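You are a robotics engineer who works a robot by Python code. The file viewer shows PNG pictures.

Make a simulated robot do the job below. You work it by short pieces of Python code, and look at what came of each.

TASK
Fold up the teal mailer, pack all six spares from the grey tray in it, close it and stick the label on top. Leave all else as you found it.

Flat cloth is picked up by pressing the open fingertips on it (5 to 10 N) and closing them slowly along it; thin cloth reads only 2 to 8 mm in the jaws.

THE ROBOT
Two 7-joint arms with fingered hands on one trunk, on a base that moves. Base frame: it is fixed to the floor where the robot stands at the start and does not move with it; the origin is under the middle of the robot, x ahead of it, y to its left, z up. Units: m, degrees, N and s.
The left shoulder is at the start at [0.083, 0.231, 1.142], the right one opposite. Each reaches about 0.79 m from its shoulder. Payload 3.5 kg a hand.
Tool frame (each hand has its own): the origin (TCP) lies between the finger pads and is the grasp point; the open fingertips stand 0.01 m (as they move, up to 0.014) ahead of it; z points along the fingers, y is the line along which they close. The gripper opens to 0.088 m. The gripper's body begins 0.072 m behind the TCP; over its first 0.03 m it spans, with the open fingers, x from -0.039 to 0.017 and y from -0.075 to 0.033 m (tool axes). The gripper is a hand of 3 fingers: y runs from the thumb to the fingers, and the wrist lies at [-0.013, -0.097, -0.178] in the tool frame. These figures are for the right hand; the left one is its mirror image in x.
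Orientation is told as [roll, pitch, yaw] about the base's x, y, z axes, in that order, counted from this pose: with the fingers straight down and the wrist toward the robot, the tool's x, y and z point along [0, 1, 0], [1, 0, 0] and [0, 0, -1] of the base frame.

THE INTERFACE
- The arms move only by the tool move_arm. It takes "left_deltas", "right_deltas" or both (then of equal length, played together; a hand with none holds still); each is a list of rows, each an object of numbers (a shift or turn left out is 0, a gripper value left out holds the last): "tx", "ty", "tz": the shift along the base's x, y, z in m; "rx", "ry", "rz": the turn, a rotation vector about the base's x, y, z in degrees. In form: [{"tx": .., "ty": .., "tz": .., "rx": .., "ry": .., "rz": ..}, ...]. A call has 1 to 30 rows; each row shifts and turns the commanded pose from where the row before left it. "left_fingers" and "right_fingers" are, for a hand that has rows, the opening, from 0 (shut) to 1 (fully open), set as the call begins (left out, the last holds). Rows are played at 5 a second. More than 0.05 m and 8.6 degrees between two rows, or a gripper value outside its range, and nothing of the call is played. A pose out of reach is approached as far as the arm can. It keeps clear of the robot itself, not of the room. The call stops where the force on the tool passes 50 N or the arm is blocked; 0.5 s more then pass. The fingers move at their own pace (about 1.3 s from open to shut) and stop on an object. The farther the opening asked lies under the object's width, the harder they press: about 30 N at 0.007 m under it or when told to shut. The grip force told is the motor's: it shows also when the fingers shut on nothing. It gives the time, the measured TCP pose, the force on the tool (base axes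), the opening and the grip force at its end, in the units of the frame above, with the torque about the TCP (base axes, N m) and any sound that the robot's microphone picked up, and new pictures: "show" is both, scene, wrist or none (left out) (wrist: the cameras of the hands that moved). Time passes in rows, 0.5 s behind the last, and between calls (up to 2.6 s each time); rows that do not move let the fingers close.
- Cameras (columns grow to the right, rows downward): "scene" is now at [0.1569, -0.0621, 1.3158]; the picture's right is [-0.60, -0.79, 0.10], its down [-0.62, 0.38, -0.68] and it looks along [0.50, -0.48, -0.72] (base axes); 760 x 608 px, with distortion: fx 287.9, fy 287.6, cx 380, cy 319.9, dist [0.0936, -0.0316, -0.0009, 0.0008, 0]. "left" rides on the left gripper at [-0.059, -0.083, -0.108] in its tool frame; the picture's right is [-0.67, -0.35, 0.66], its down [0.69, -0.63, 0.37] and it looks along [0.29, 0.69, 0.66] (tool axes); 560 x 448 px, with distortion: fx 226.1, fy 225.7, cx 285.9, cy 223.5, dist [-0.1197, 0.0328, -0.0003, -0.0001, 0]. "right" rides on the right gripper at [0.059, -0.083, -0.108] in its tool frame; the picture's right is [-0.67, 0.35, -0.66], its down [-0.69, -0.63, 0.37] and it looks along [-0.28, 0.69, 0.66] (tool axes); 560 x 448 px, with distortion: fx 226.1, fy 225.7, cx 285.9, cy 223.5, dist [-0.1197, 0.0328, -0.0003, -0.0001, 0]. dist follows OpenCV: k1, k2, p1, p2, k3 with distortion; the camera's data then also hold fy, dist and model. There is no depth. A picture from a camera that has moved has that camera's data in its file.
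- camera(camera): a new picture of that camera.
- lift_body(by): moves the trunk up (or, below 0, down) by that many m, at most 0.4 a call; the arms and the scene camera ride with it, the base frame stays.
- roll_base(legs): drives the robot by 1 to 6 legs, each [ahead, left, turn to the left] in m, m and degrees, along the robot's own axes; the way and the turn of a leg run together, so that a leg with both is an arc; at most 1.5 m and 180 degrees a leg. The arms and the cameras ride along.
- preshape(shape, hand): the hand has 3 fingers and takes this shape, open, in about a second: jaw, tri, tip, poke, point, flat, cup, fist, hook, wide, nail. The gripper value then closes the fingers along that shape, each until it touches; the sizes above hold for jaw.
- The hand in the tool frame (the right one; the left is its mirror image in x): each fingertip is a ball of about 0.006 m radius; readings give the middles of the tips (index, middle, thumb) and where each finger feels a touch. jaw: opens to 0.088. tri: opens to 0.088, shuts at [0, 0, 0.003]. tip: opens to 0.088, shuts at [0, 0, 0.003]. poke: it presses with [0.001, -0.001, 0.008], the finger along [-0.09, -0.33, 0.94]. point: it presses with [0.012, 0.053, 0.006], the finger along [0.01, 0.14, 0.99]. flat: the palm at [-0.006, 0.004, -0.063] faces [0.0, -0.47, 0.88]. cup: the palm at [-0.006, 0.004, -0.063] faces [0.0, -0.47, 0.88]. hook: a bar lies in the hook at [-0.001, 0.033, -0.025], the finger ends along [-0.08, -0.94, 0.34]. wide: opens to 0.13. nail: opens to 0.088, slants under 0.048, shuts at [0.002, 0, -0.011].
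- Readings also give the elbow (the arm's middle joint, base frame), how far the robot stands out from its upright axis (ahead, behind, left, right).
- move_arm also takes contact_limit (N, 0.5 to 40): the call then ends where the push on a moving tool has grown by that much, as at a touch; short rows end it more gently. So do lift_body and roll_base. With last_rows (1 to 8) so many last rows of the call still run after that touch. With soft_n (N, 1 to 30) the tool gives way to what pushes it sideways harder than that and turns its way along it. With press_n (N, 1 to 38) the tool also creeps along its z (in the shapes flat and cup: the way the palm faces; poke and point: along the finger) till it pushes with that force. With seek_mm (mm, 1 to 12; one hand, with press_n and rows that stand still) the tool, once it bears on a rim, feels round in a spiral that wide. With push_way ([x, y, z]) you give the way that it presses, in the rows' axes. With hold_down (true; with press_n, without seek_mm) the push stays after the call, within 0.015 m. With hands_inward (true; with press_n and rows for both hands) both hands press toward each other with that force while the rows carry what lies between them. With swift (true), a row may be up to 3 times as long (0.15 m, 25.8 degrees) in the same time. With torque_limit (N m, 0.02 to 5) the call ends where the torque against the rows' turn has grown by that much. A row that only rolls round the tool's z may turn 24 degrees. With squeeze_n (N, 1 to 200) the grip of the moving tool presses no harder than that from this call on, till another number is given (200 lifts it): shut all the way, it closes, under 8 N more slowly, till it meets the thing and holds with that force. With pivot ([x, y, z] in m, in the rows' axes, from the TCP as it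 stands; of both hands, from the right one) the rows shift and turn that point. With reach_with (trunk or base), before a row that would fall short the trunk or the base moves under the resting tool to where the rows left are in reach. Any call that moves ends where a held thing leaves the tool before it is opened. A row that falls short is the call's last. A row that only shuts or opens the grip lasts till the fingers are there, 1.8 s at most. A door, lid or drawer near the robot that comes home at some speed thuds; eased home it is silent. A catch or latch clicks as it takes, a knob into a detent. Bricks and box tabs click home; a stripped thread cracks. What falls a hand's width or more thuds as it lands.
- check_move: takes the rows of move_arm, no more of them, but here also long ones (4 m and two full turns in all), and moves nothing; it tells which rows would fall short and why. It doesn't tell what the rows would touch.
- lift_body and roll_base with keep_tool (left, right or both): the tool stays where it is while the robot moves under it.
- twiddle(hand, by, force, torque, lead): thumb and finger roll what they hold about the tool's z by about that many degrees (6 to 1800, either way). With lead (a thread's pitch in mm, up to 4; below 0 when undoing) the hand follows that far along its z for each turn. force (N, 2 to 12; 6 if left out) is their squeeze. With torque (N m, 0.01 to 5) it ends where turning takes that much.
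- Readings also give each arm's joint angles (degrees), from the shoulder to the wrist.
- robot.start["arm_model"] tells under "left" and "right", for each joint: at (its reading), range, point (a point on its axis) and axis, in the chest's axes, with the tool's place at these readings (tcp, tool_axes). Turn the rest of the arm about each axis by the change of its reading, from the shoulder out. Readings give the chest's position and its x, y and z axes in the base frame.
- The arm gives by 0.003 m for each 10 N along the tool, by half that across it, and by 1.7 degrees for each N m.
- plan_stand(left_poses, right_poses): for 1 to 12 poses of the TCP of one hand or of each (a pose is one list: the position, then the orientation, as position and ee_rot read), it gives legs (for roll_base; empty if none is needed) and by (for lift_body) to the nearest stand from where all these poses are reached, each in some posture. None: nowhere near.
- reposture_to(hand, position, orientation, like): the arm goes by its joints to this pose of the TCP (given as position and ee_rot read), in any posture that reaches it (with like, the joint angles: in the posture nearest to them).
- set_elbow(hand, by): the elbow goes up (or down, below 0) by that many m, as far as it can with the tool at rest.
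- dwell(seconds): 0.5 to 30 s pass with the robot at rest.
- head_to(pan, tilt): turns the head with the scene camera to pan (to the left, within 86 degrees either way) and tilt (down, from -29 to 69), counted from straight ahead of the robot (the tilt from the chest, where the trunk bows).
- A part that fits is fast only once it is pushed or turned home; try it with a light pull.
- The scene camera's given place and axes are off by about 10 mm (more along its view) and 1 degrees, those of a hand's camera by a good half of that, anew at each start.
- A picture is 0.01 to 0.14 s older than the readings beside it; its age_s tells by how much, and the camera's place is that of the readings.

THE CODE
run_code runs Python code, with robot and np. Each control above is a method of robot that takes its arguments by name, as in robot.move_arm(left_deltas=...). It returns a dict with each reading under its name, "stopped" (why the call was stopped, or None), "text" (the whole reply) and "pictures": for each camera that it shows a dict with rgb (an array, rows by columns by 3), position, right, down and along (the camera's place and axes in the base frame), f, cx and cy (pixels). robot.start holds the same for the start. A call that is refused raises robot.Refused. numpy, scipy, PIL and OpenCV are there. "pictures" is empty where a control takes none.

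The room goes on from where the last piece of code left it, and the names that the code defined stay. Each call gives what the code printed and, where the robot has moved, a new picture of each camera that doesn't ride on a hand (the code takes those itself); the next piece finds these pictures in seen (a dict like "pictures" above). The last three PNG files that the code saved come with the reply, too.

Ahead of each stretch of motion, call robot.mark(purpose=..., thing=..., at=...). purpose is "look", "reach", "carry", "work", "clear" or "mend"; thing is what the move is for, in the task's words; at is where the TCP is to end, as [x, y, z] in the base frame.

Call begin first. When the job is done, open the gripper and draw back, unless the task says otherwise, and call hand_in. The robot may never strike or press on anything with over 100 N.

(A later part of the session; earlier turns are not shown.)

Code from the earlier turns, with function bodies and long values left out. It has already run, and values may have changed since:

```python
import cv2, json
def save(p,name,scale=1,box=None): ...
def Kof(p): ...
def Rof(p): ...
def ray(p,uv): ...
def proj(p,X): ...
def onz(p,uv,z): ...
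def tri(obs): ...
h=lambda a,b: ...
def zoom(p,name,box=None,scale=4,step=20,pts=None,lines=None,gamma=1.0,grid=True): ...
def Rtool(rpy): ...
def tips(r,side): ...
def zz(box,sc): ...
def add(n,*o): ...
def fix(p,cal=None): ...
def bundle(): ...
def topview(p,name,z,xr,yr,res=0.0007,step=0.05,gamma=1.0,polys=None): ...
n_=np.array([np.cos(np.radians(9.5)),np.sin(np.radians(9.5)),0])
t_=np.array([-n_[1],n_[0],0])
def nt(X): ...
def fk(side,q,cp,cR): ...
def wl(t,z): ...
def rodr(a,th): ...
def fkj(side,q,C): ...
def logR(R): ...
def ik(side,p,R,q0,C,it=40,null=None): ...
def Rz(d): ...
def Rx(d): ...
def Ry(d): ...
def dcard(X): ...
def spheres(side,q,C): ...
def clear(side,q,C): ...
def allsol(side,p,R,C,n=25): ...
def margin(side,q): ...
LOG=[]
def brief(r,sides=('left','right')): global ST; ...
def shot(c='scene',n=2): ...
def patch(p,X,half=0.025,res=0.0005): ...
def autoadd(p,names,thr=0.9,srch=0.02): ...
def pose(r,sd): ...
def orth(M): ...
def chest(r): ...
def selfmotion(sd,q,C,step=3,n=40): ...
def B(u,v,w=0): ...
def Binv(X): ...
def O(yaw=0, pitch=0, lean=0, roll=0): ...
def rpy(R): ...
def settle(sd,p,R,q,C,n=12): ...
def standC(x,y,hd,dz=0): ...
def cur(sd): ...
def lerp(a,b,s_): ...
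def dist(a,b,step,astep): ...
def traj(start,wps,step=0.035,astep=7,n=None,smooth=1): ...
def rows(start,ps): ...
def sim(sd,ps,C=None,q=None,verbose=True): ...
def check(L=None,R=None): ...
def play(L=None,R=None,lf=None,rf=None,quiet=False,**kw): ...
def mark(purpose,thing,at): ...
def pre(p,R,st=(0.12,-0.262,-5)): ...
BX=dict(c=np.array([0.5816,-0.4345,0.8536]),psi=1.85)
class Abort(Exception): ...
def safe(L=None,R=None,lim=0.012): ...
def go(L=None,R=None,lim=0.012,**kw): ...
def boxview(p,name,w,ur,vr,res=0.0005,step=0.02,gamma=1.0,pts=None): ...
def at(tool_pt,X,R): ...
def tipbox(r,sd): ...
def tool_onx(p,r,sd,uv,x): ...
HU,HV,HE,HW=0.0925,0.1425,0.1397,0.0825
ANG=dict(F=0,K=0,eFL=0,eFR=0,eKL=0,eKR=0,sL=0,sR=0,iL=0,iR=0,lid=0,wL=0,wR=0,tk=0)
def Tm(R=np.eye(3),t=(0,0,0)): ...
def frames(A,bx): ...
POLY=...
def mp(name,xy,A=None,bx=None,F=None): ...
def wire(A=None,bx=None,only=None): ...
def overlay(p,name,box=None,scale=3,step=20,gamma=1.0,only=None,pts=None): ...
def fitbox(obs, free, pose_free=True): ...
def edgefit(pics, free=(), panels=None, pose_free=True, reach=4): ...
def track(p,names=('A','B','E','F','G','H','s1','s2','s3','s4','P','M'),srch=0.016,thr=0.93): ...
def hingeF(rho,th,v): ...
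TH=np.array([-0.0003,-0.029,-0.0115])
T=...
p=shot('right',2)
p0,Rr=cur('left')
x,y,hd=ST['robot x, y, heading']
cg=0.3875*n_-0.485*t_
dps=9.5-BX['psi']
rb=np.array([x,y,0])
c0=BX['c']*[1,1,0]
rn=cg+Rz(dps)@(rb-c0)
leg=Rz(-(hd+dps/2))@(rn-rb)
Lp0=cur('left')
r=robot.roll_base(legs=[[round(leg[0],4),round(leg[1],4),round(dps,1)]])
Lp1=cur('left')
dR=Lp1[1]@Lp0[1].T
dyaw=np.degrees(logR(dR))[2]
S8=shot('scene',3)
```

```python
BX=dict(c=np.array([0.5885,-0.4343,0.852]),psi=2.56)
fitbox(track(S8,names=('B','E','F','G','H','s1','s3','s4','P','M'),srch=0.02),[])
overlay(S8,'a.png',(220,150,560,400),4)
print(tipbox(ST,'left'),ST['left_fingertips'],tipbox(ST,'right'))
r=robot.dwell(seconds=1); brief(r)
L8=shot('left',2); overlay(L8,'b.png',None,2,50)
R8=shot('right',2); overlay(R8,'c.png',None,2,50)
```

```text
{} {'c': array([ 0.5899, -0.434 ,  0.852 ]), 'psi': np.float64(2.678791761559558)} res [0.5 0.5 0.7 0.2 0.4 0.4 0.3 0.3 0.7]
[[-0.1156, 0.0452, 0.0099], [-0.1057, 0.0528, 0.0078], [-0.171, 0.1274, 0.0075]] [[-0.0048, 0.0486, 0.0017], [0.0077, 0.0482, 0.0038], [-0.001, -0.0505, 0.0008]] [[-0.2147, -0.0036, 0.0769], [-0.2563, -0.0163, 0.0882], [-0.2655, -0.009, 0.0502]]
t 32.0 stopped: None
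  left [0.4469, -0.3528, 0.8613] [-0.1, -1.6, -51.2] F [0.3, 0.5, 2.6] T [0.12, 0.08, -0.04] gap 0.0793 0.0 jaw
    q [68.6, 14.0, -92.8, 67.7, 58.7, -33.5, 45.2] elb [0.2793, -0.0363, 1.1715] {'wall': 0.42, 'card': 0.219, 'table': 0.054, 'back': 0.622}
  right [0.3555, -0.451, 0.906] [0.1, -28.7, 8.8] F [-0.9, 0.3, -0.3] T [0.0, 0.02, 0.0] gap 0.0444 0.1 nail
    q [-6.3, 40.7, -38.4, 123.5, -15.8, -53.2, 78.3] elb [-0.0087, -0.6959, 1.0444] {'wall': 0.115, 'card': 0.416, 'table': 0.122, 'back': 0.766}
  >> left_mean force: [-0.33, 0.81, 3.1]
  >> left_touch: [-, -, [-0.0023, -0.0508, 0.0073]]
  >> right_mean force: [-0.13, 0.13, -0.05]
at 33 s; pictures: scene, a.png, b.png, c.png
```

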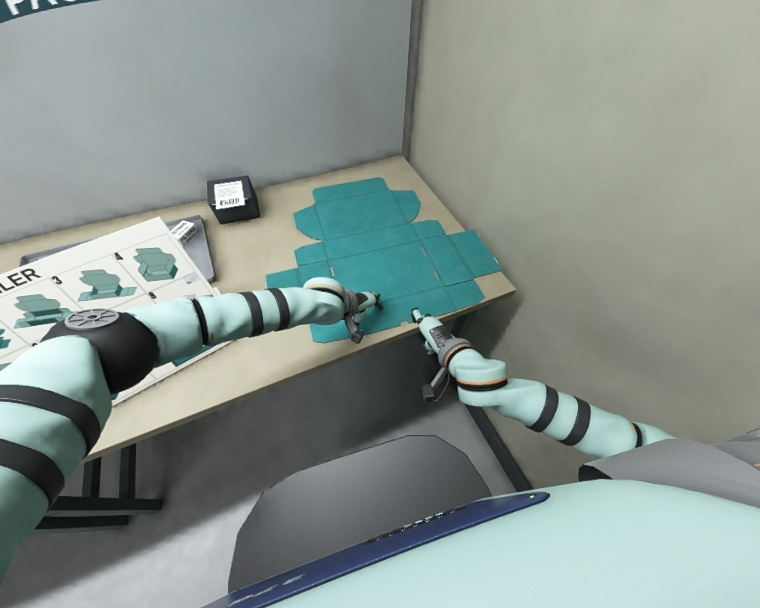

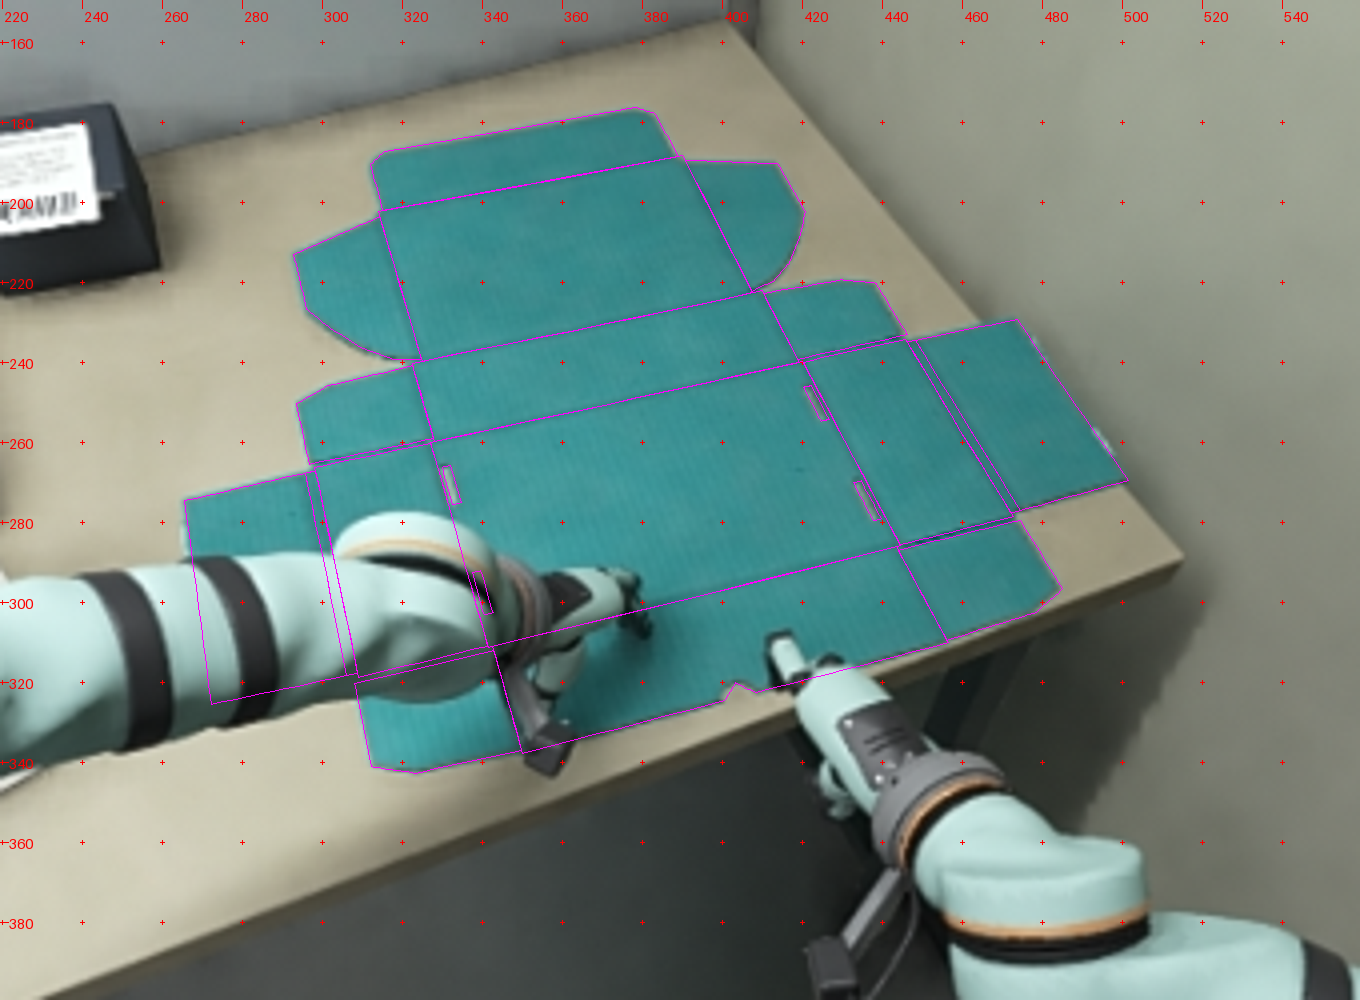

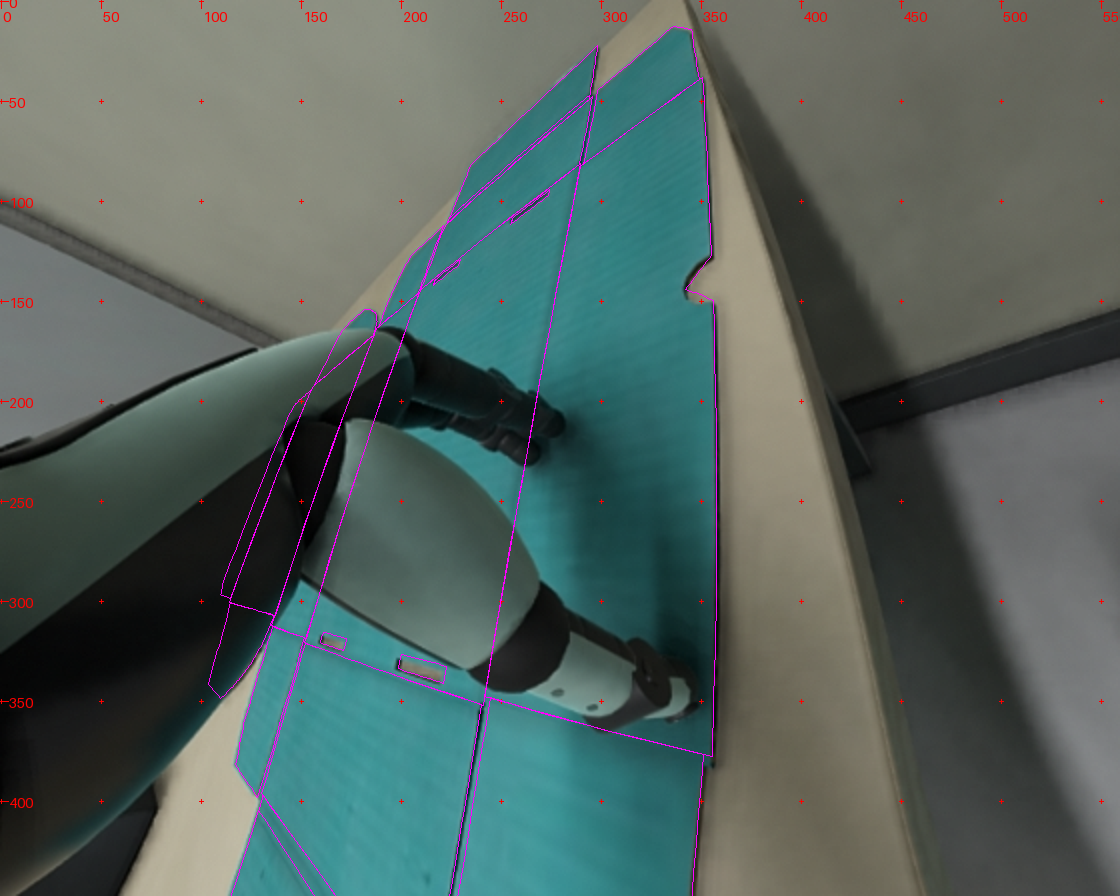

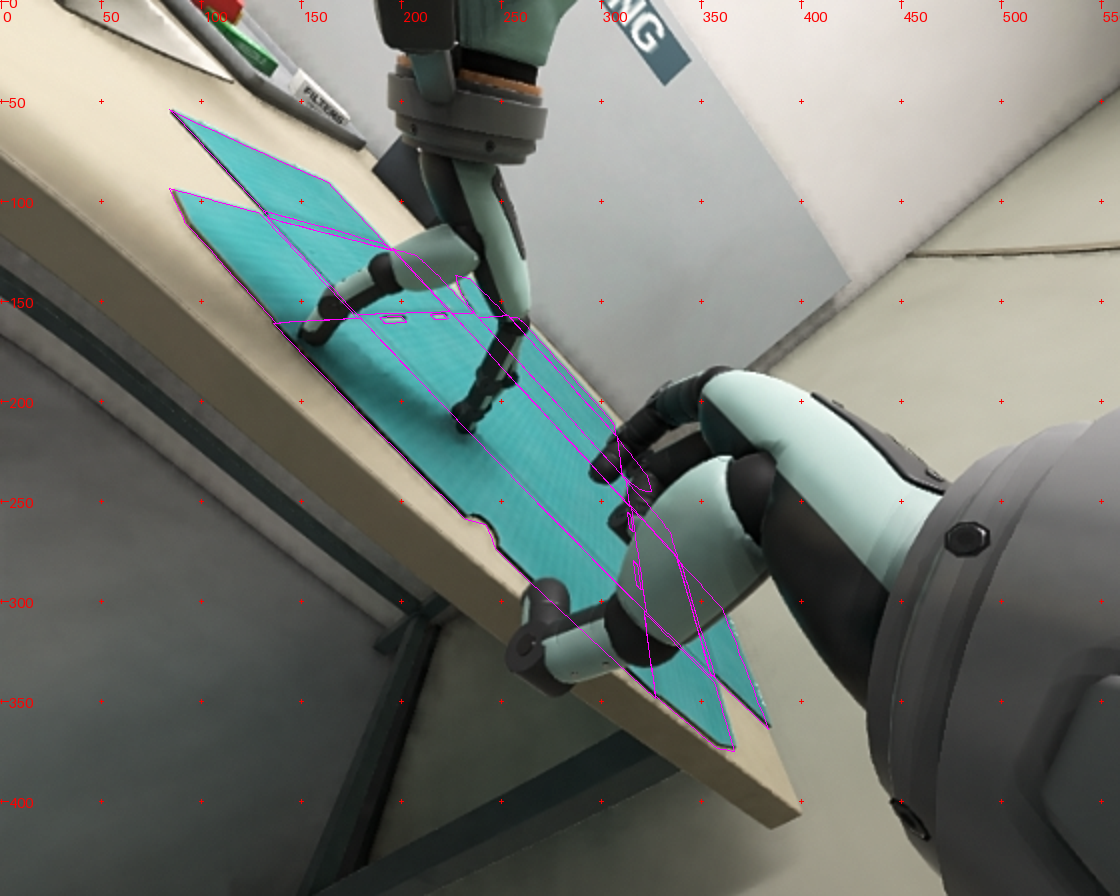

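```python
from matplotlib.path import Path as MPath
```

```text
Traceback (most recent call last):
  File "code35", line 2, in <module>
    from matplotlib.path import Path as MPath
ModuleNotFoundError: No module named 'matplotlib'
at 33 s; pictures: none, as the robot has not moved
```

```python
from scipy.optimize import minimize_scalar
def inpoly(pts,poly):
    c=np.array(poly,np.float32)*1000
    return np.array([cv2.pointPolygonTest(c,(float(x*1000),float(y*1000)),False)>=0 for x,y in pts])
g=np.array([(a,b) for a in np.arange(-.18,.44,.012) for b in np.arange(-.318,.32,.012)])
F_=frames(ANG,dict(c=np.zeros(3),psi=0)); m=np.zeros(len(g),bool)
for k,v in POLY.items(): m|=inpoly(g,mp(k,np.array(v),F=F_)[:,:2])
G=g[m]; print('area',len(G)*.012**2,'centre',G.mean(0))
def dragsim(cp_,goal,psi0,c0,n=20):
    psi=psi0; X=c0[:2]+Rz(psi)[:2,:2]@cp_; d=(goal[:2]-X)/n
    for k in range(n):
        rel=(G-cp_)@Rz(psi)[:2,:2].T
        w=minimize_scalar(lambda w:np.linalg.norm(d+w*np.c_[-rel[:,1],rel[:,0]],axis=1).sum(),bounds=(-.1,.1),method='bounded',options=dict(xatol=1e-6)).x
        psi+=np.degrees(w); X=X+d
    return psi
for v in (0.04,0.07,0.1,0.12):
    cp_=np.array([-0.03,v]); goal=cg+Rz(9.5)@np.r_[cp_,0]; print(v,goal,dragsim(cp_,goal,BX['psi'],BX['c']))
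```

```text
area 0.275904 centre [0.0946 0.    ]
0.04 [ 0.426  -0.3799  0.    ] 5.486075177247205
0.07 [ 0.4211 -0.3503  0.    ] 9.763719736843834
0.1 [ 0.4161 -0.3207  0.    ] 13.465046091527716
0.12 [ 0.4128 -0.301   0.    ] 15.441080601545185
at 33 s; pictures: none, as the robot has not moved
```

```python
mark('reach','teal mailer',B(-0.12,0.05,0.02))
r=robot.preshape(shape='flat',hand='right'); brief(r,['right']); print(r['right_fingertips'],tipbox(r,'right'))
```

```text
t 34.1 stopped: None
  right [0.3555, -0.4508, 0.9061] [0.0, -28.7, 8.8] F [-0.2, 0.6, 0.6] T [0.03, 0.02, -0.02] gap 0.0806 0.1 flat
    q [-6.3, 40.7, -38.4, 123.5, -15.8, -53.2, 78.3] elb [-0.0087, -0.6959, 1.0444] {'wall': 0.116, 'card': 0.416, 'table': 0.122, 'back': 0.766}
  >> left_touch: [-, -, [-0.0033, -0.0506, 0.0076]]
[[0.0089, 0.0786, -0.0175], [-0.0094, 0.0843, -0.0111], [0.0418, 0.0422, -0.0385]] [[-0.1757, 0.0095, 0.1072], [-0.1657, -0.0078, 0.1043], [-0.221, 0.0377, 0.1081]]
at 34 s; pictures: scene
```

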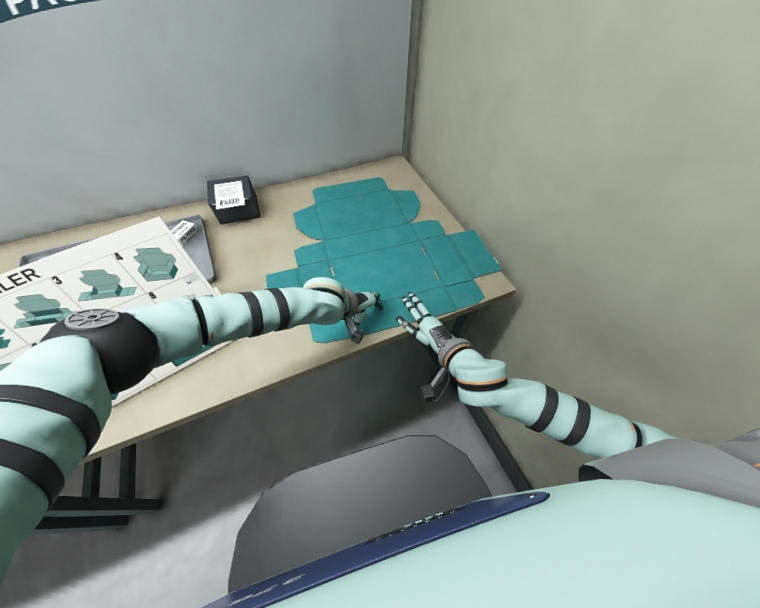

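```python
FP=np.array([0,0.0815,-0.0143])
Rf_=O(10,pitch=4,roll=-14)
gr=at(FP,B(-0.03,0.068,0.012),Rf_)
gl=(np.array([0.41,-0.225,0.95]),cur('left')[1])
TL=traj(cur('left'),[(cur('left')[0]+[0,0.01,0.04],gl[1]),gl],n=5); TL+=[TL[-1]]*4
TR=traj(cur('right'),[(gr[0]+[-0.05,-0.03,0.02],Rf_),gr],n=9)
mark('reach','teal mailer',gr[0])
r=go(TL,TR); print(tipbox(r,'right'))
goal=cg+Rz(9.5)@np.array([-0.03,0.068,0]); D=(goal-B(-0.03,0.068))*[1,1,0]; print(D)
mark('carry','teal mailer',gr[0]+D)
d=D/np.linalg.norm(D)
r=robot.move_arm(right_deltas=[{'tz':-0.004},{'tz':0},{'tz':0}]+[{'tx':d[0]*0.01,'ty':d[1]*0.01}]*3,press_n=8,push_way=[0,0,-1]); brief(r,['right']); print(tipbox(r,'right'),r['right_fingertips'])
S9=shot('scene',2); overlay(S9,'a.png',(220,150,560,400),4)
```

```text
sim left 9 rows err 0.000 margin 40 {'wall': 0.43, 'card': 0.189, 'table': 0.084, 'back': 0.618} [ 50.  40. -63. 104.  65. -60.  36.] [0.22 0.11 1.15]
sim right 9 rows err 0.000 margin 23 {'wall': 0.123, 'card': 0.273, 'table': 0.031, 'back': 0.6} [ 28.  21. -44.  86.  19. -77.  61.] [ 0.16 -0.58  1.04]
t 37.3 stopped: None
  left [0.4088, -0.2259, 0.9493] [-0.2, -1.9, -51.2] F [0.2, -0.4, 0.6] T [-0.02, 0.02, 0.0] gap 0.0869 0.0 jaw
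    q [70.9, 45.1, -90.1, 105.6, 57.0, -41.4, 53.2] elb [0.2624, 0.1118, 1.2369] {'wall': 0.554, 'card': 0.191, 'table': 0.142, 'back': 0.637}
  right [0.4802, -0.3891, 0.8437] [-14.1, -3.9, 12.9] F [0.2, 0.0, 0.3] T [-0.03, -0.01, -0.03] gap 0.0806 0.0 flat
    q [26.8, 21.2, -43.3, 87.1, 18.3, -77.2, 60.4] elb [0.1578, -0.5826, 1.0347] {'wall': 0.199, 'card': 0.272, 'table': 0.033, 'back': 0.6}
  >> left joints allow a turn about the tool's z of: [10.0, -90.0]
  >> right joints allow a turn about the tool's z of: [50.0, -120.0]
    box left [-0.1712  0.2164  0.0973] miss mm [-1.2 -0.9 -0.7]
    box right [-0.1075  0.05   -0.0083] miss mm [ 1.  -0.6 -0.8]
[[-0.0321, 0.0781, 0.014], [-0.0209, 0.0606, 0.0158], [-0.0707, 0.0985, 0.0246]]
[-0.1354  0.0152 -0.    ]
t 39.0 stopped: None
  right [0.4502, -0.3851, 0.8302] [-14.0, -4.6, 12.8] F [1.3, -0.4, 4.5] T [0.15, -0.36, -0.08] gap 0.0001 0.1 flat
    q [22.1, 21.0, -44.4, 90.9, 13.8, -77.5, 62.6] elb [0.1367, -0.5872, 1.0239] {'wall': 0.2, 'card': 0.279, 'table': 0.019, 'back': 0.63}
  >> right_touch: [[0.0115, 0.0829, -0.0197], [-0.0079, 0.0899, -0.0143], -]
  >> right joints allow a turn about the tool's z of: [50.0, -140.0]
[[-0.0609, 0.0847, 0.004], [-0.0496, 0.0666, 0.0044], [-0.1008, 0.1037, 0.0117]] [[0.0103, 0.0822, -0.0224], [-0.0089, 0.0901, -0.0174], [0.0327, 0.047, -0.0389]]
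at 39 s; pictures: scene, a.png
```

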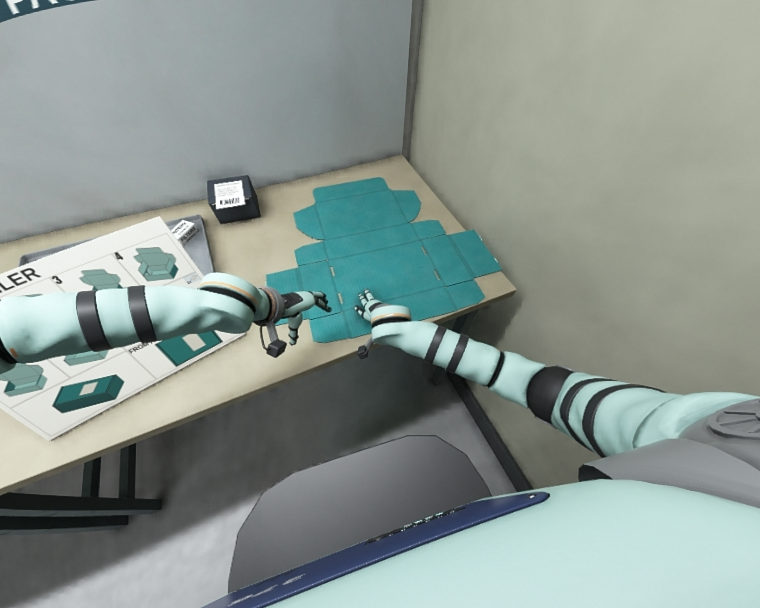

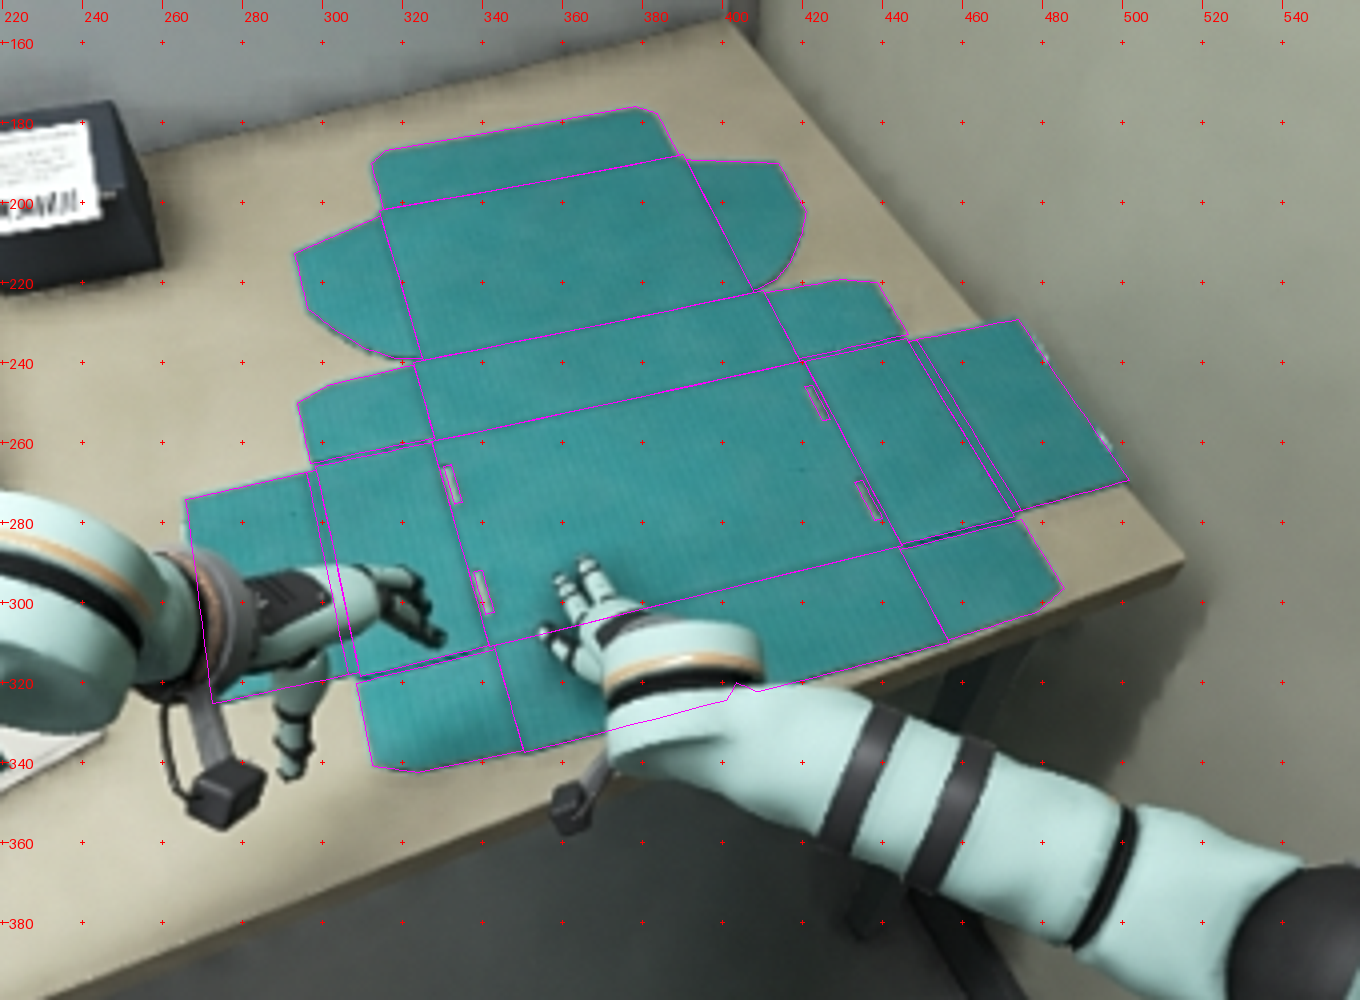

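```python
p0,Rr=cur('right')
PTIP={'right':np.array([0.012,0.052,0.0]),'left':np.array([-0.012,0.052,0.0])}
Rr_=O(-3,pitch=5); Rl_=O(-25,pitch=8)
gr=at(PTIP['right'],B(-0.055,-0.1365,0.035),Rr_); gl=at(PTIP['left'],B(-0.055,0.1365,0.035),Rl_)
mark('mend','teal mailer',gr[0])
TR=traj(cur('right'),[(p0+[0,-0.02,0.04],Rr),gr],n=8); TL=traj(cur('left'),[gl],n=5); TL=[cur('left')]*3+TL
r=go(TL,TR)
r=robot.preshape(shape='point',hand='right'); r=robot.preshape(shape='point',hand='left'); brief(r)
for sd in ('left','right'): print(r[sd+'_fingertips'],tipbox(r,sd))
L9=shot('left',2); R9=shot('right',2)
boxview(L9,'a.png',0,(-0.12,0.1),(0.04,0.24),res=0.00025,step=0.01); boxview(R9,'b.png',0,(-0.12,0.1),(-0.24,-0.04),res=0.00025,step=0.01)
```

```text
sim left 8 rows err 0.000 margin 39 {'wall': 0.5, 'card': 0.172, 'table': 0.066, 'back': 0.577} [ 43.  18. -57.  80.  30. -61.  63.] [0.21 0.02 1.08]
sim right 8 rows err 0.000 margin 44 {'wall': 0.076, 'card': 0.297, 'table': 0.042, 'back': 0.623} [ 19.  48. -30.  93.  41. -58.  55.] [ 0.12 -0.71  1.09]
t 41.6 stopped: None
  left [0.4867, -0.2706, 0.8789] [0.0, -7.9, -22.4] F [0.4, 0.5, -0.1] T [-0.03, 0.04, 0.0] gap 0.0868 0.1 jaw
    q [56.3, 24.1, -77.9, 80.9, 32.8, -56.1, 82.0] elb [0.2491, 0.0303, 1.1307] {'wall': 0.5, 'card': 0.174, 'table': 0.068, 'back': 0.578}
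  right [0.4893, -0.5855, 0.8803] [-0.1, -4.2, -0.1] F [-0.4, -0.3, 0.4] T [-0.03, -0.01, 0.03] gap 0.0807 0.0 flat
    q [17.2, 45.2, -26.0, 93.0, 41.1, -60.9, 51.7] elb [0.116, -0.709, 1.0816] {'wall': 0.084, 'card': 0.463, 'table': 0.071, 'back': 0.623}
  >> left joints allow a turn about the tool's z of: [40.0, -90.0]
  >> right joints allow a turn about the tool's z of: [140.0, -120.0]
    box left [-0.0955  0.1681  0.0269] miss mm [ 1.2 -1.  -0.9]
    box right [-0.1076 -0.1466  0.0283] miss mm [-0.2 -0.8 -2.2]
t 44.1 stopped: None
  left [0.4866, -0.2702, 0.8789] [0.0, -7.9, -22.4] F [-0.1, 0.0, 0.3] T [-0.01, -0.04, 0.0] gap 0.0 0.1 point
    q [56.3, 24.1, -77.9, 80.9, 32.8, -56.1, 82.0] elb [0.2491, 0.0303, 1.1307] {'wall': 0.5, 'card': 0.173, 'table': 0.068, 'back': 0.578}
  right [0.4901, -0.5846, 0.8807] [-0.2, -4.2, 0.0] F [-1.1, 0.6, 0.2] T [0.03, -0.03, 0.03] gap 0.0 0.0 point
    q [17.3, 45.1, -26.0, 93.0, 41.0, -61.0, 51.8] elb [0.1148, -0.7059, 1.0818] {'wall': 0.084, 'card': 0.462, 'table': 0.071, 'back': 0.623}
[[-0.0108, 0.0523, 0.0008], [0.0078, -0.0067, -0.0437], [-0.0165, 0.0283, -0.0235]] [[-0.0531, 0.1367, 0.0333], [-0.1037, 0.1809, 0.0693], [-0.0801, 0.143, 0.0541]]
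[[0.0115, 0.0531, -0.0005], [-0.0075, -0.0058, -0.0481], [0.0145, 0.026, -0.0221]] [[-0.0534, -0.1367, 0.033], [-0.1164, -0.1526, 0.0763], [-0.0818, -0.1323, 0.0526]]
at 44 s; pictures: scene, a.png, b.png
```

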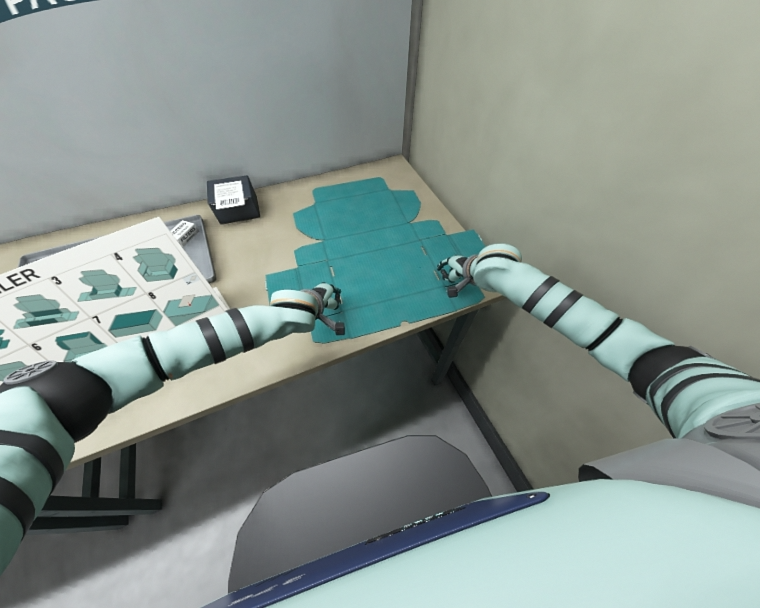

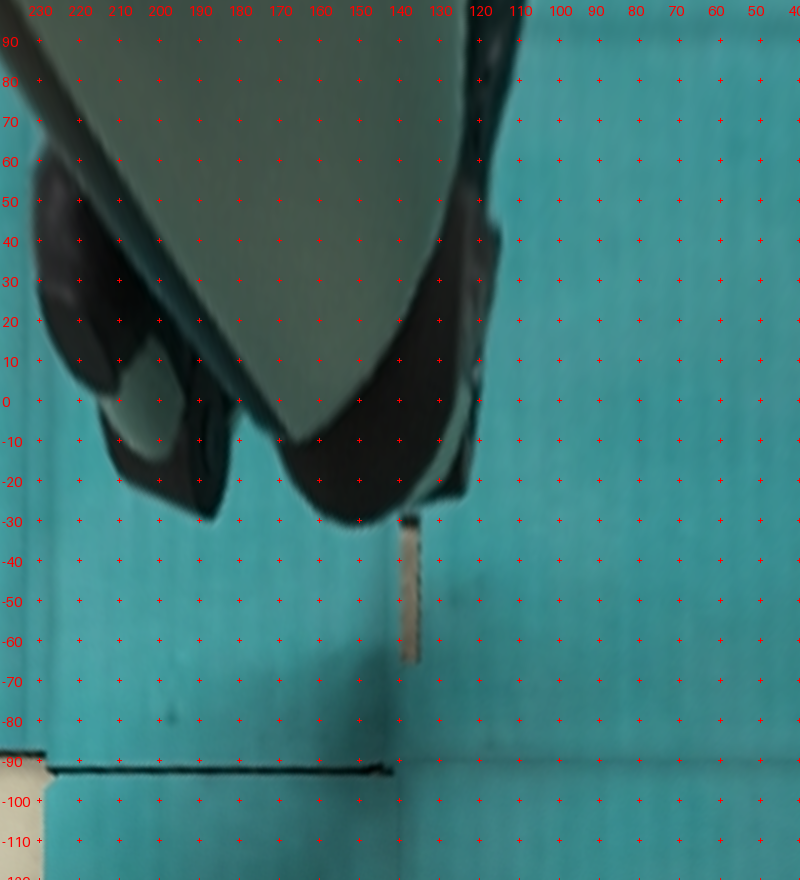

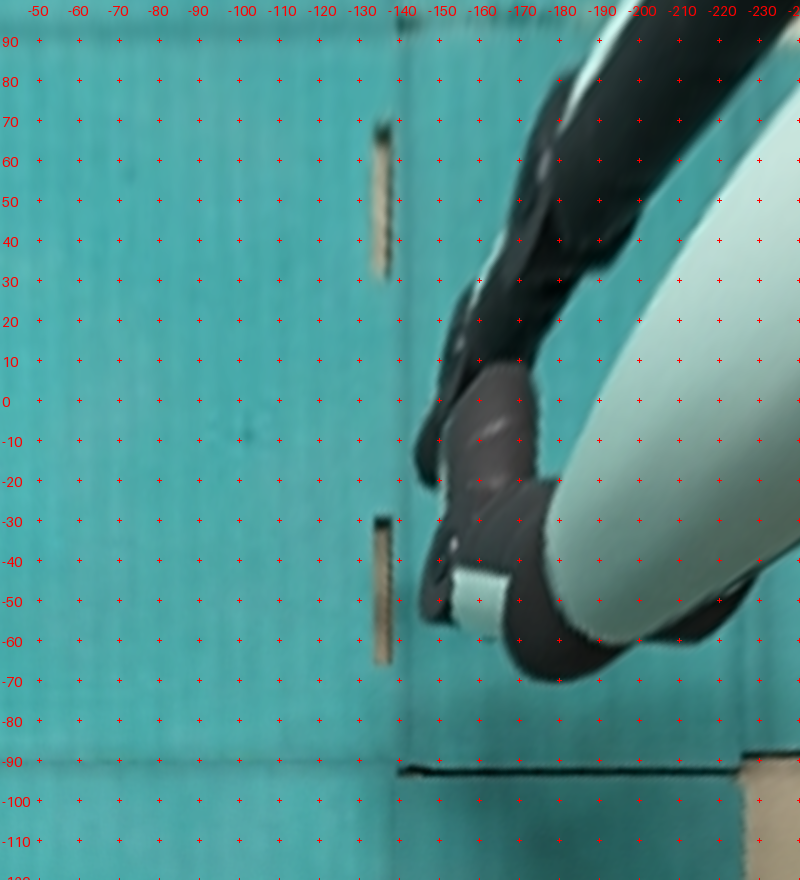

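```python
def tiploc(sd,i=0): return np.array(ST[sd+'_fingertips'][i])
BX['c']=BX['c']+Rz(BX['psi'])@np.array([0.001,0.0006,0])
gl=at(tiploc('left'),B(-0.056,0.1367,0.008),cur('left')[1]); gr=at(tiploc('right'),B(-0.056,-0.1367,0.008),cur('right')[1])
mark('reach','teal mailer',gr[0])
r=go(traj(cur('left'),[gl],n=3),traj(cur('right'),[gr],n=3),quiet=True)
BXa=dict(BX); BXg=dict(c=cg+[0,0,0.852],psi=9.5)
def bxs(a): return dict(c=BXa['c']*(1-a)+BXg['c']*a,psi=BXa['psi']*(1-a)+BXg['psi']*a)
def Bx(bx,u,v,w=0): return bx['c']+Rz(bx['psi'])@np.array([u,v,w])
def slotrows(v,al,first=None):
    X=[Bx(bxs(a),-0.0645,v) for a in al]; out=[{'tx':float(d[0]),'ty':float(d[1])} for d in np.diff(X,axis=0)]
    return out
e=Rz(BX['psi'])@np.array([-0.0045,0,0]); head=[{'tz':-0.003},{'tz':0},{'tz':0},{'tx':e[0],'ty':e[1]},{'tx':e[0],'ty':e[1]}]
al=np.linspace(0,0.2,4)
mark('carry','teal mailer',gr[0]+Bx(BXg,-0.0645,-0.1367)-B(-0.056,-0.1367))
r=robot.move_arm(left_deltas=head+slotrows(0.1367,al),right_deltas=head+slotrows(-0.1367,al),press_n=4,push_way=[0,0,-1]); brief(r)
for sd in ('left','right'): print(r[sd+'_fingertips'][0],tipbox(r,sd)[0])
S9=shot('scene',2); overlay(S9,'a.png',(220,150,560,400),4)
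```

```text
sim left 3 rows err 0.000 margin 42 {'wall': 0.499, 'card': 0.162, 'table': 0.04, 'back': 0.577} [ 47.  19. -68.  75.  28. -54.  71.] [0.22 0.02 1.09]
sim right 3 rows err 0.000 margin 53 {'wall': 0.085, 'card': 0.456, 'table': 0.044, 'back': 0.621} [ 18.  45. -30.  88.  38. -56.  52.] [ 0.12 -0.7   1.08]
t 45.8 stopped: None
  >> left joints allow a turn about the tool's z of: [90.0, -90.0]
  >> right joints allow a turn about the tool's z of: [130.0, -30.0]
t 47.9 stopped: None
  left [0.4472, -0.2659, 0.8467] [-0.1, -8.2, -22.3] F [0.2, -0.5, 2.8] T [-0.13, -0.18, 0.01] gap 0.0 0.2 point
    q [49.7, 24.5, -78.5, 85.0, 24.8, -58.2, 86.5] elb [0.2306, 0.039, 1.1049] {'wall': 0.511, 'card': 0.174, 'table': 0.035, 'back': 0.616}
  right [0.4557, -0.5818, 0.8511] [0.0, -4.8, -0.1] F [1.4, 0.6, 5.2] T [0.02, -0.23, -0.03] gap 0.0 0.0 point
    q [10.7, 44.1, -25.6, 96.0, 34.8, -57.4, 53.0] elb [0.0845, -0.7054, 1.0692] {'wall': 0.089, 'card': 0.461, 'table': 0.043, 'back': 0.656}
  >> left_touch: [[-0.0117, 0.0556, 0.0017], -, -]
  >> right_touch: [[0.012, 0.0557, 0.0032], -, -]
  >> left joints allow a turn about the tool's z of: [110.0, -80.0]
  >> right joints allow a turn about the tool's z of: [140.0, -30.0]
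[-0.0123, 0.0559, -0.0026] [-0.0911, 0.1397, 0.0053]
[0.012, 0.055, -0.0011] [-0.0868, -0.1326, 0.0048]
at 48 s; pictures: scene, a.png
```

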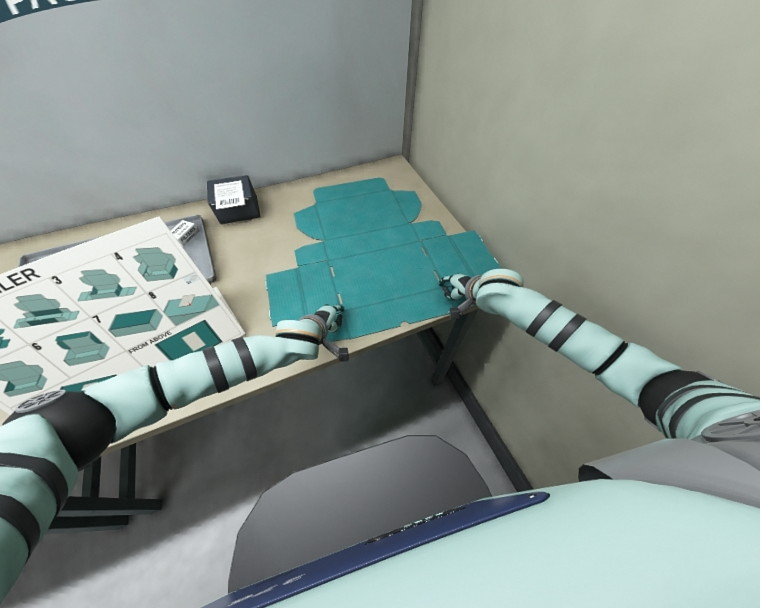

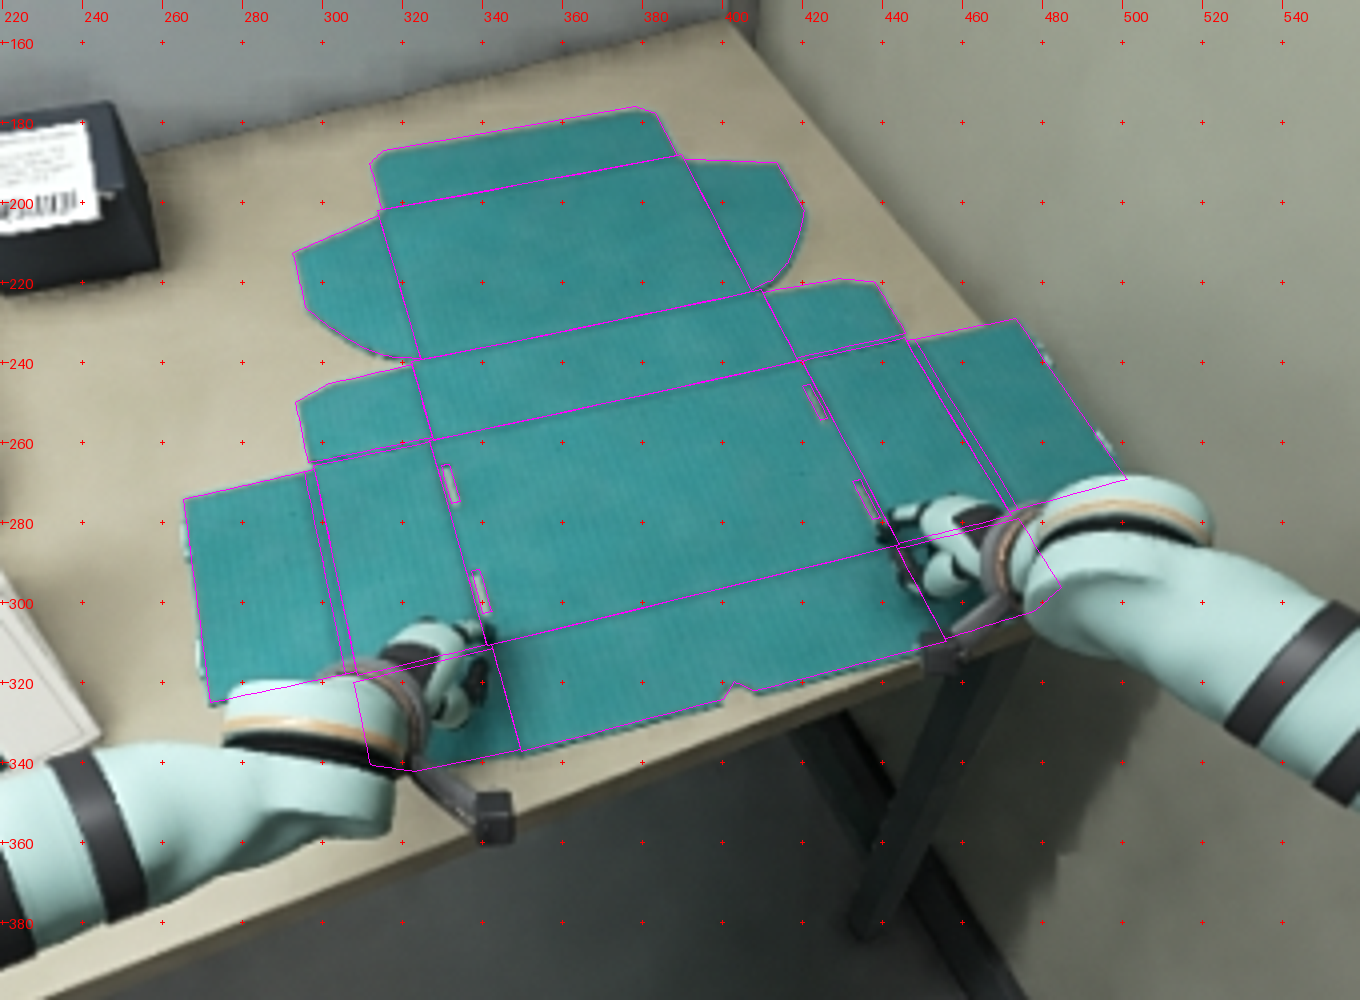

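```python
x,y,hd=ST['robot x, y, heading']
for dz in (0,-0.04,-0.07):
  C=standC(x,y,hd,dz)
  for pitch in (15,25):
    for sd,v,yaw in (('left',0.245,-8),('right',-0.242,-12)):
        p,Rr=at(PTIP[sd],B(0.099,v,0.005),O(yaw,pitch=pitch))
        q,e=settle(sd,p,Rr,ST[sd+'_joint angles'],C); print(dz,pitch,sd,'%.3f'%e,q.round(0),{k:round(float(v),3) for k,v in clear(sd,q,C).items()})
```

```text
0 15 left 0.000 [ 56.   3. -37.  21.   9. -23.  50.] {'wall': 0.546, 'card': 0.054, 'table': 0.025, 'back': 0.429}
0 15 right 0.010 [ 55.  30. -74.  11. 102.  -8.  -4.] {'wall': 0.071, 'card': 0.511, 'table': 0.029, 'back': 0.501}
0 25 left 0.000 [ 54.   0. -36.  14. -52. -13. 103.] {'wall': 0.549, 'card': 0.047, 'table': 0.008, 'back': 0.439}
0 25 right 0.012 [ 51.  28. -62.  11.  76.   6.   5.] {'wall': 0.076, 'card': 0.504, 'table': 0.014, 'back': 0.511}
-0.04 15 left 0.000 [ 51.  13. -42.  49.  18. -43.  57.] {'wall': 0.546, 'card': 0.054, 'table': 0.025, 'back': 0.429}
-0.04 15 right 0.000 [ 44.  34. -21.  40.  39. -30.  25.] {'wall': 0.066, 'card': 0.515, 'table': 0.025, 'back': 0.492}
-0.04 25 left 0.000 [ 46.  11. -37.  49.  -7. -32.  66.] {'wall': 0.549, 'card': 0.047, 'table': 0.008, 'back': 0.439}
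-0.04 25 right 0.000 [ 39.  32. -18.  40.  19. -16.  33.] {'wall': 0.07, 'card': 0.508, 'table': 0.008, 'back': 0.502}
-0.07 15 left 0.000 [ 51.  18. -42.  61.  22. -52.  60.] {'wall': 0.546, 'card': 0.054, 'table': 0.025, 'back': 0.429}
-0.07 15 right 0.000 [ 41.  39. -21.  53.  39. -39.  34.] {'wall': 0.066, 'card': 0.515, 'table': 0.025, 'back': 0.492}
-0.07 25 left 0.000 [ 46.  15. -38.  61.   1. -42.  65.] {'wall': 0.549, 'card': 0.047, 'table': 0.008, 'back': 0.439}
-0.07 25 right 0.000 [ 36.  36. -17.  54.  21. -26.  39.] {'wall': 0.07, 'card': 0.508, 'table': 0.008, 'back': 0.502}
at 48 s; pictures: none, as the robot has not moved
```

```python
Rl_=O(-8,pitch=10); Rr_=O(-12,pitch=10)
gl=at(PTIP['left'],B(0.090,0.243,0.065),Rl_); gr=at(PTIP['right'],B(0.085,-0.241,0.065),Rr_)
mark('mend','teal mailer',gr[0]-[0,0,0.06])
TL=traj(cur('left'),[(cur('left')[0]+[0.02,0.01,0.035],cur('left')[1]),gl],n=8); TR=traj(cur('right'),[(cur('right')[0]+[0.02,-0.01,0.035],cur('right')[1]),gr],n=8)
r=go(TL,TR,quiet=True)
r=robot.lift_body(by=-0.045); brief(r)
gl=at(tiploc('left'),B(0.101,0.243,0.0075),Rl_); gr=at(tiploc('right'),B(0.101,-0.241,0.0075),Rr_)
r=go(traj(cur('left'),[gl],n=3),traj(cur('right'),[gr],n=3))
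for sd in ('left','right'): print(r[sd+'_fingertips'][0],tipbox(r,sd)[0])
L9=shot('left',2); R9=shot('right',2)
overlay(L9,'a.png',(150,100,450,350),4,pts=tips(r,'left')); overlay(R9,'b.png',(130,100,430,350),4,pts=tips(r,'right'))
```

```text
sim left 8 rows err 0.000 margin 39 {'wall': 0.514, 'card': 0.076, 'table': 0.056, 'back': 0.432} [ 54.  16. -47.  51.  31. -51.  57.] [ 0.25 -0.    1.12]
sim right 8 rows err 0.000 margin 44 {'wall': 0.066, 'card': 0.469, 'table': 0.062, 'back': 0.501} [ 43.  39. -28.  46.  47. -40.  31.] [ 0.23 -0.65  1.13]
t 50.1 stopped: None
  >> left joints allow a turn about the tool's z of: [20.0, -50.0]
  >> right joints allow a turn about the tool's z of: [60.0, -10.0]
t 51.3 stopped: None
  left [0.6185, -0.1708, 0.8627] [0.2, -9.9, -5.4] F [0.5, -0.3, 0.3] T [0.04, 0.02, 0.02] gap 0.0 0.0 point
    q [49.3, 13.2, -35.7, 57.5, 25.8, -56.6, 52.2] elb [0.2424, -0.0072, 1.0531] {'wall': 0.543, 'card': 0.065, 'table': 0.051, 'back': 0.434}
  right [0.6335, -0.6746, 0.8603] [0.0, -9.5, -9.4] F [-0.7, -0.6, -0.5] T [0.0, 0.0, 0.02] gap 0.0806 0.1 point
    q [39.1, 35.9, -13.8, 52.2, 41.6, -47.6, 27.8] elb [0.2213, -0.6511, 1.0609] {'wall': 0.067, 'card': 0.519, 'table': 0.05, 'back': 0.502}
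sim left 3 rows err 0.000 margin 35 {'wall': 0.542, 'card': 0.061, 'table': 0.036, 'back': 0.421} [ 53.  12. -40.  48.  27. -49.  52.] [ 0.26 -0.02  1.07]
sim right 3 rows err 0.000 margin 37 {'wall': 0.065, 'card': 0.518, 'table': 0.035, 'back': 0.485} [ 45.  34. -17.  39.  43. -39.  21.] [ 0.25 -0.63  1.08]
t 53.0 stopped: None
  left [0.6319, -0.1687, 0.8509] [0.3, -9.9, -5.4] F [0.2, 0.5, 0.0] T [0.03, 0.02, 0.0] gap 0.0 0.0 point
    q [52.2, 11.6, -36.6, 48.9, 25.3, -50.3, 49.9] elb [0.2509, -0.0192, 1.0644] {'wall': 0.542, 'card': 0.061, 'table': 0.038, 'back': 0.421}
  right [0.6496, -0.6735, 0.8508] [0.1, -9.9, -9.3] F [-0.9, -0.8, -0.4] T [0.0, 0.03, -0.02] gap 0.0806 0.0 point
    q [44.3, 33.7, -15.3, 41.3, 42.0, -41.1, 22.3] elb [0.2419, -0.632, 1.0748] {'wall': 0.065, 'card': 0.518, 'table': 0.04, 'back': 0.486}
  >> left joints allow a turn about the tool's z of: [30.0, -40.0]
  >> right joints allow a turn about the tool's z of: [50.0, -10.0]
    box left [ 0.0533  0.2625 -0.0011] miss mm [ 0.7  0.5 -0.1]
    box right [ 0.0474 -0.2426 -0.0012] miss mm [-0.8 -1.2  0.3]
[-0.0121, 0.0513, 0.0004] [0.1017, 0.2434, 0.0073]
[0.0114, 0.0523, 0.0001] [0.1002, -0.2422, 0.0077]
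at 53 s; pictures: scene, a.png, b.png
```

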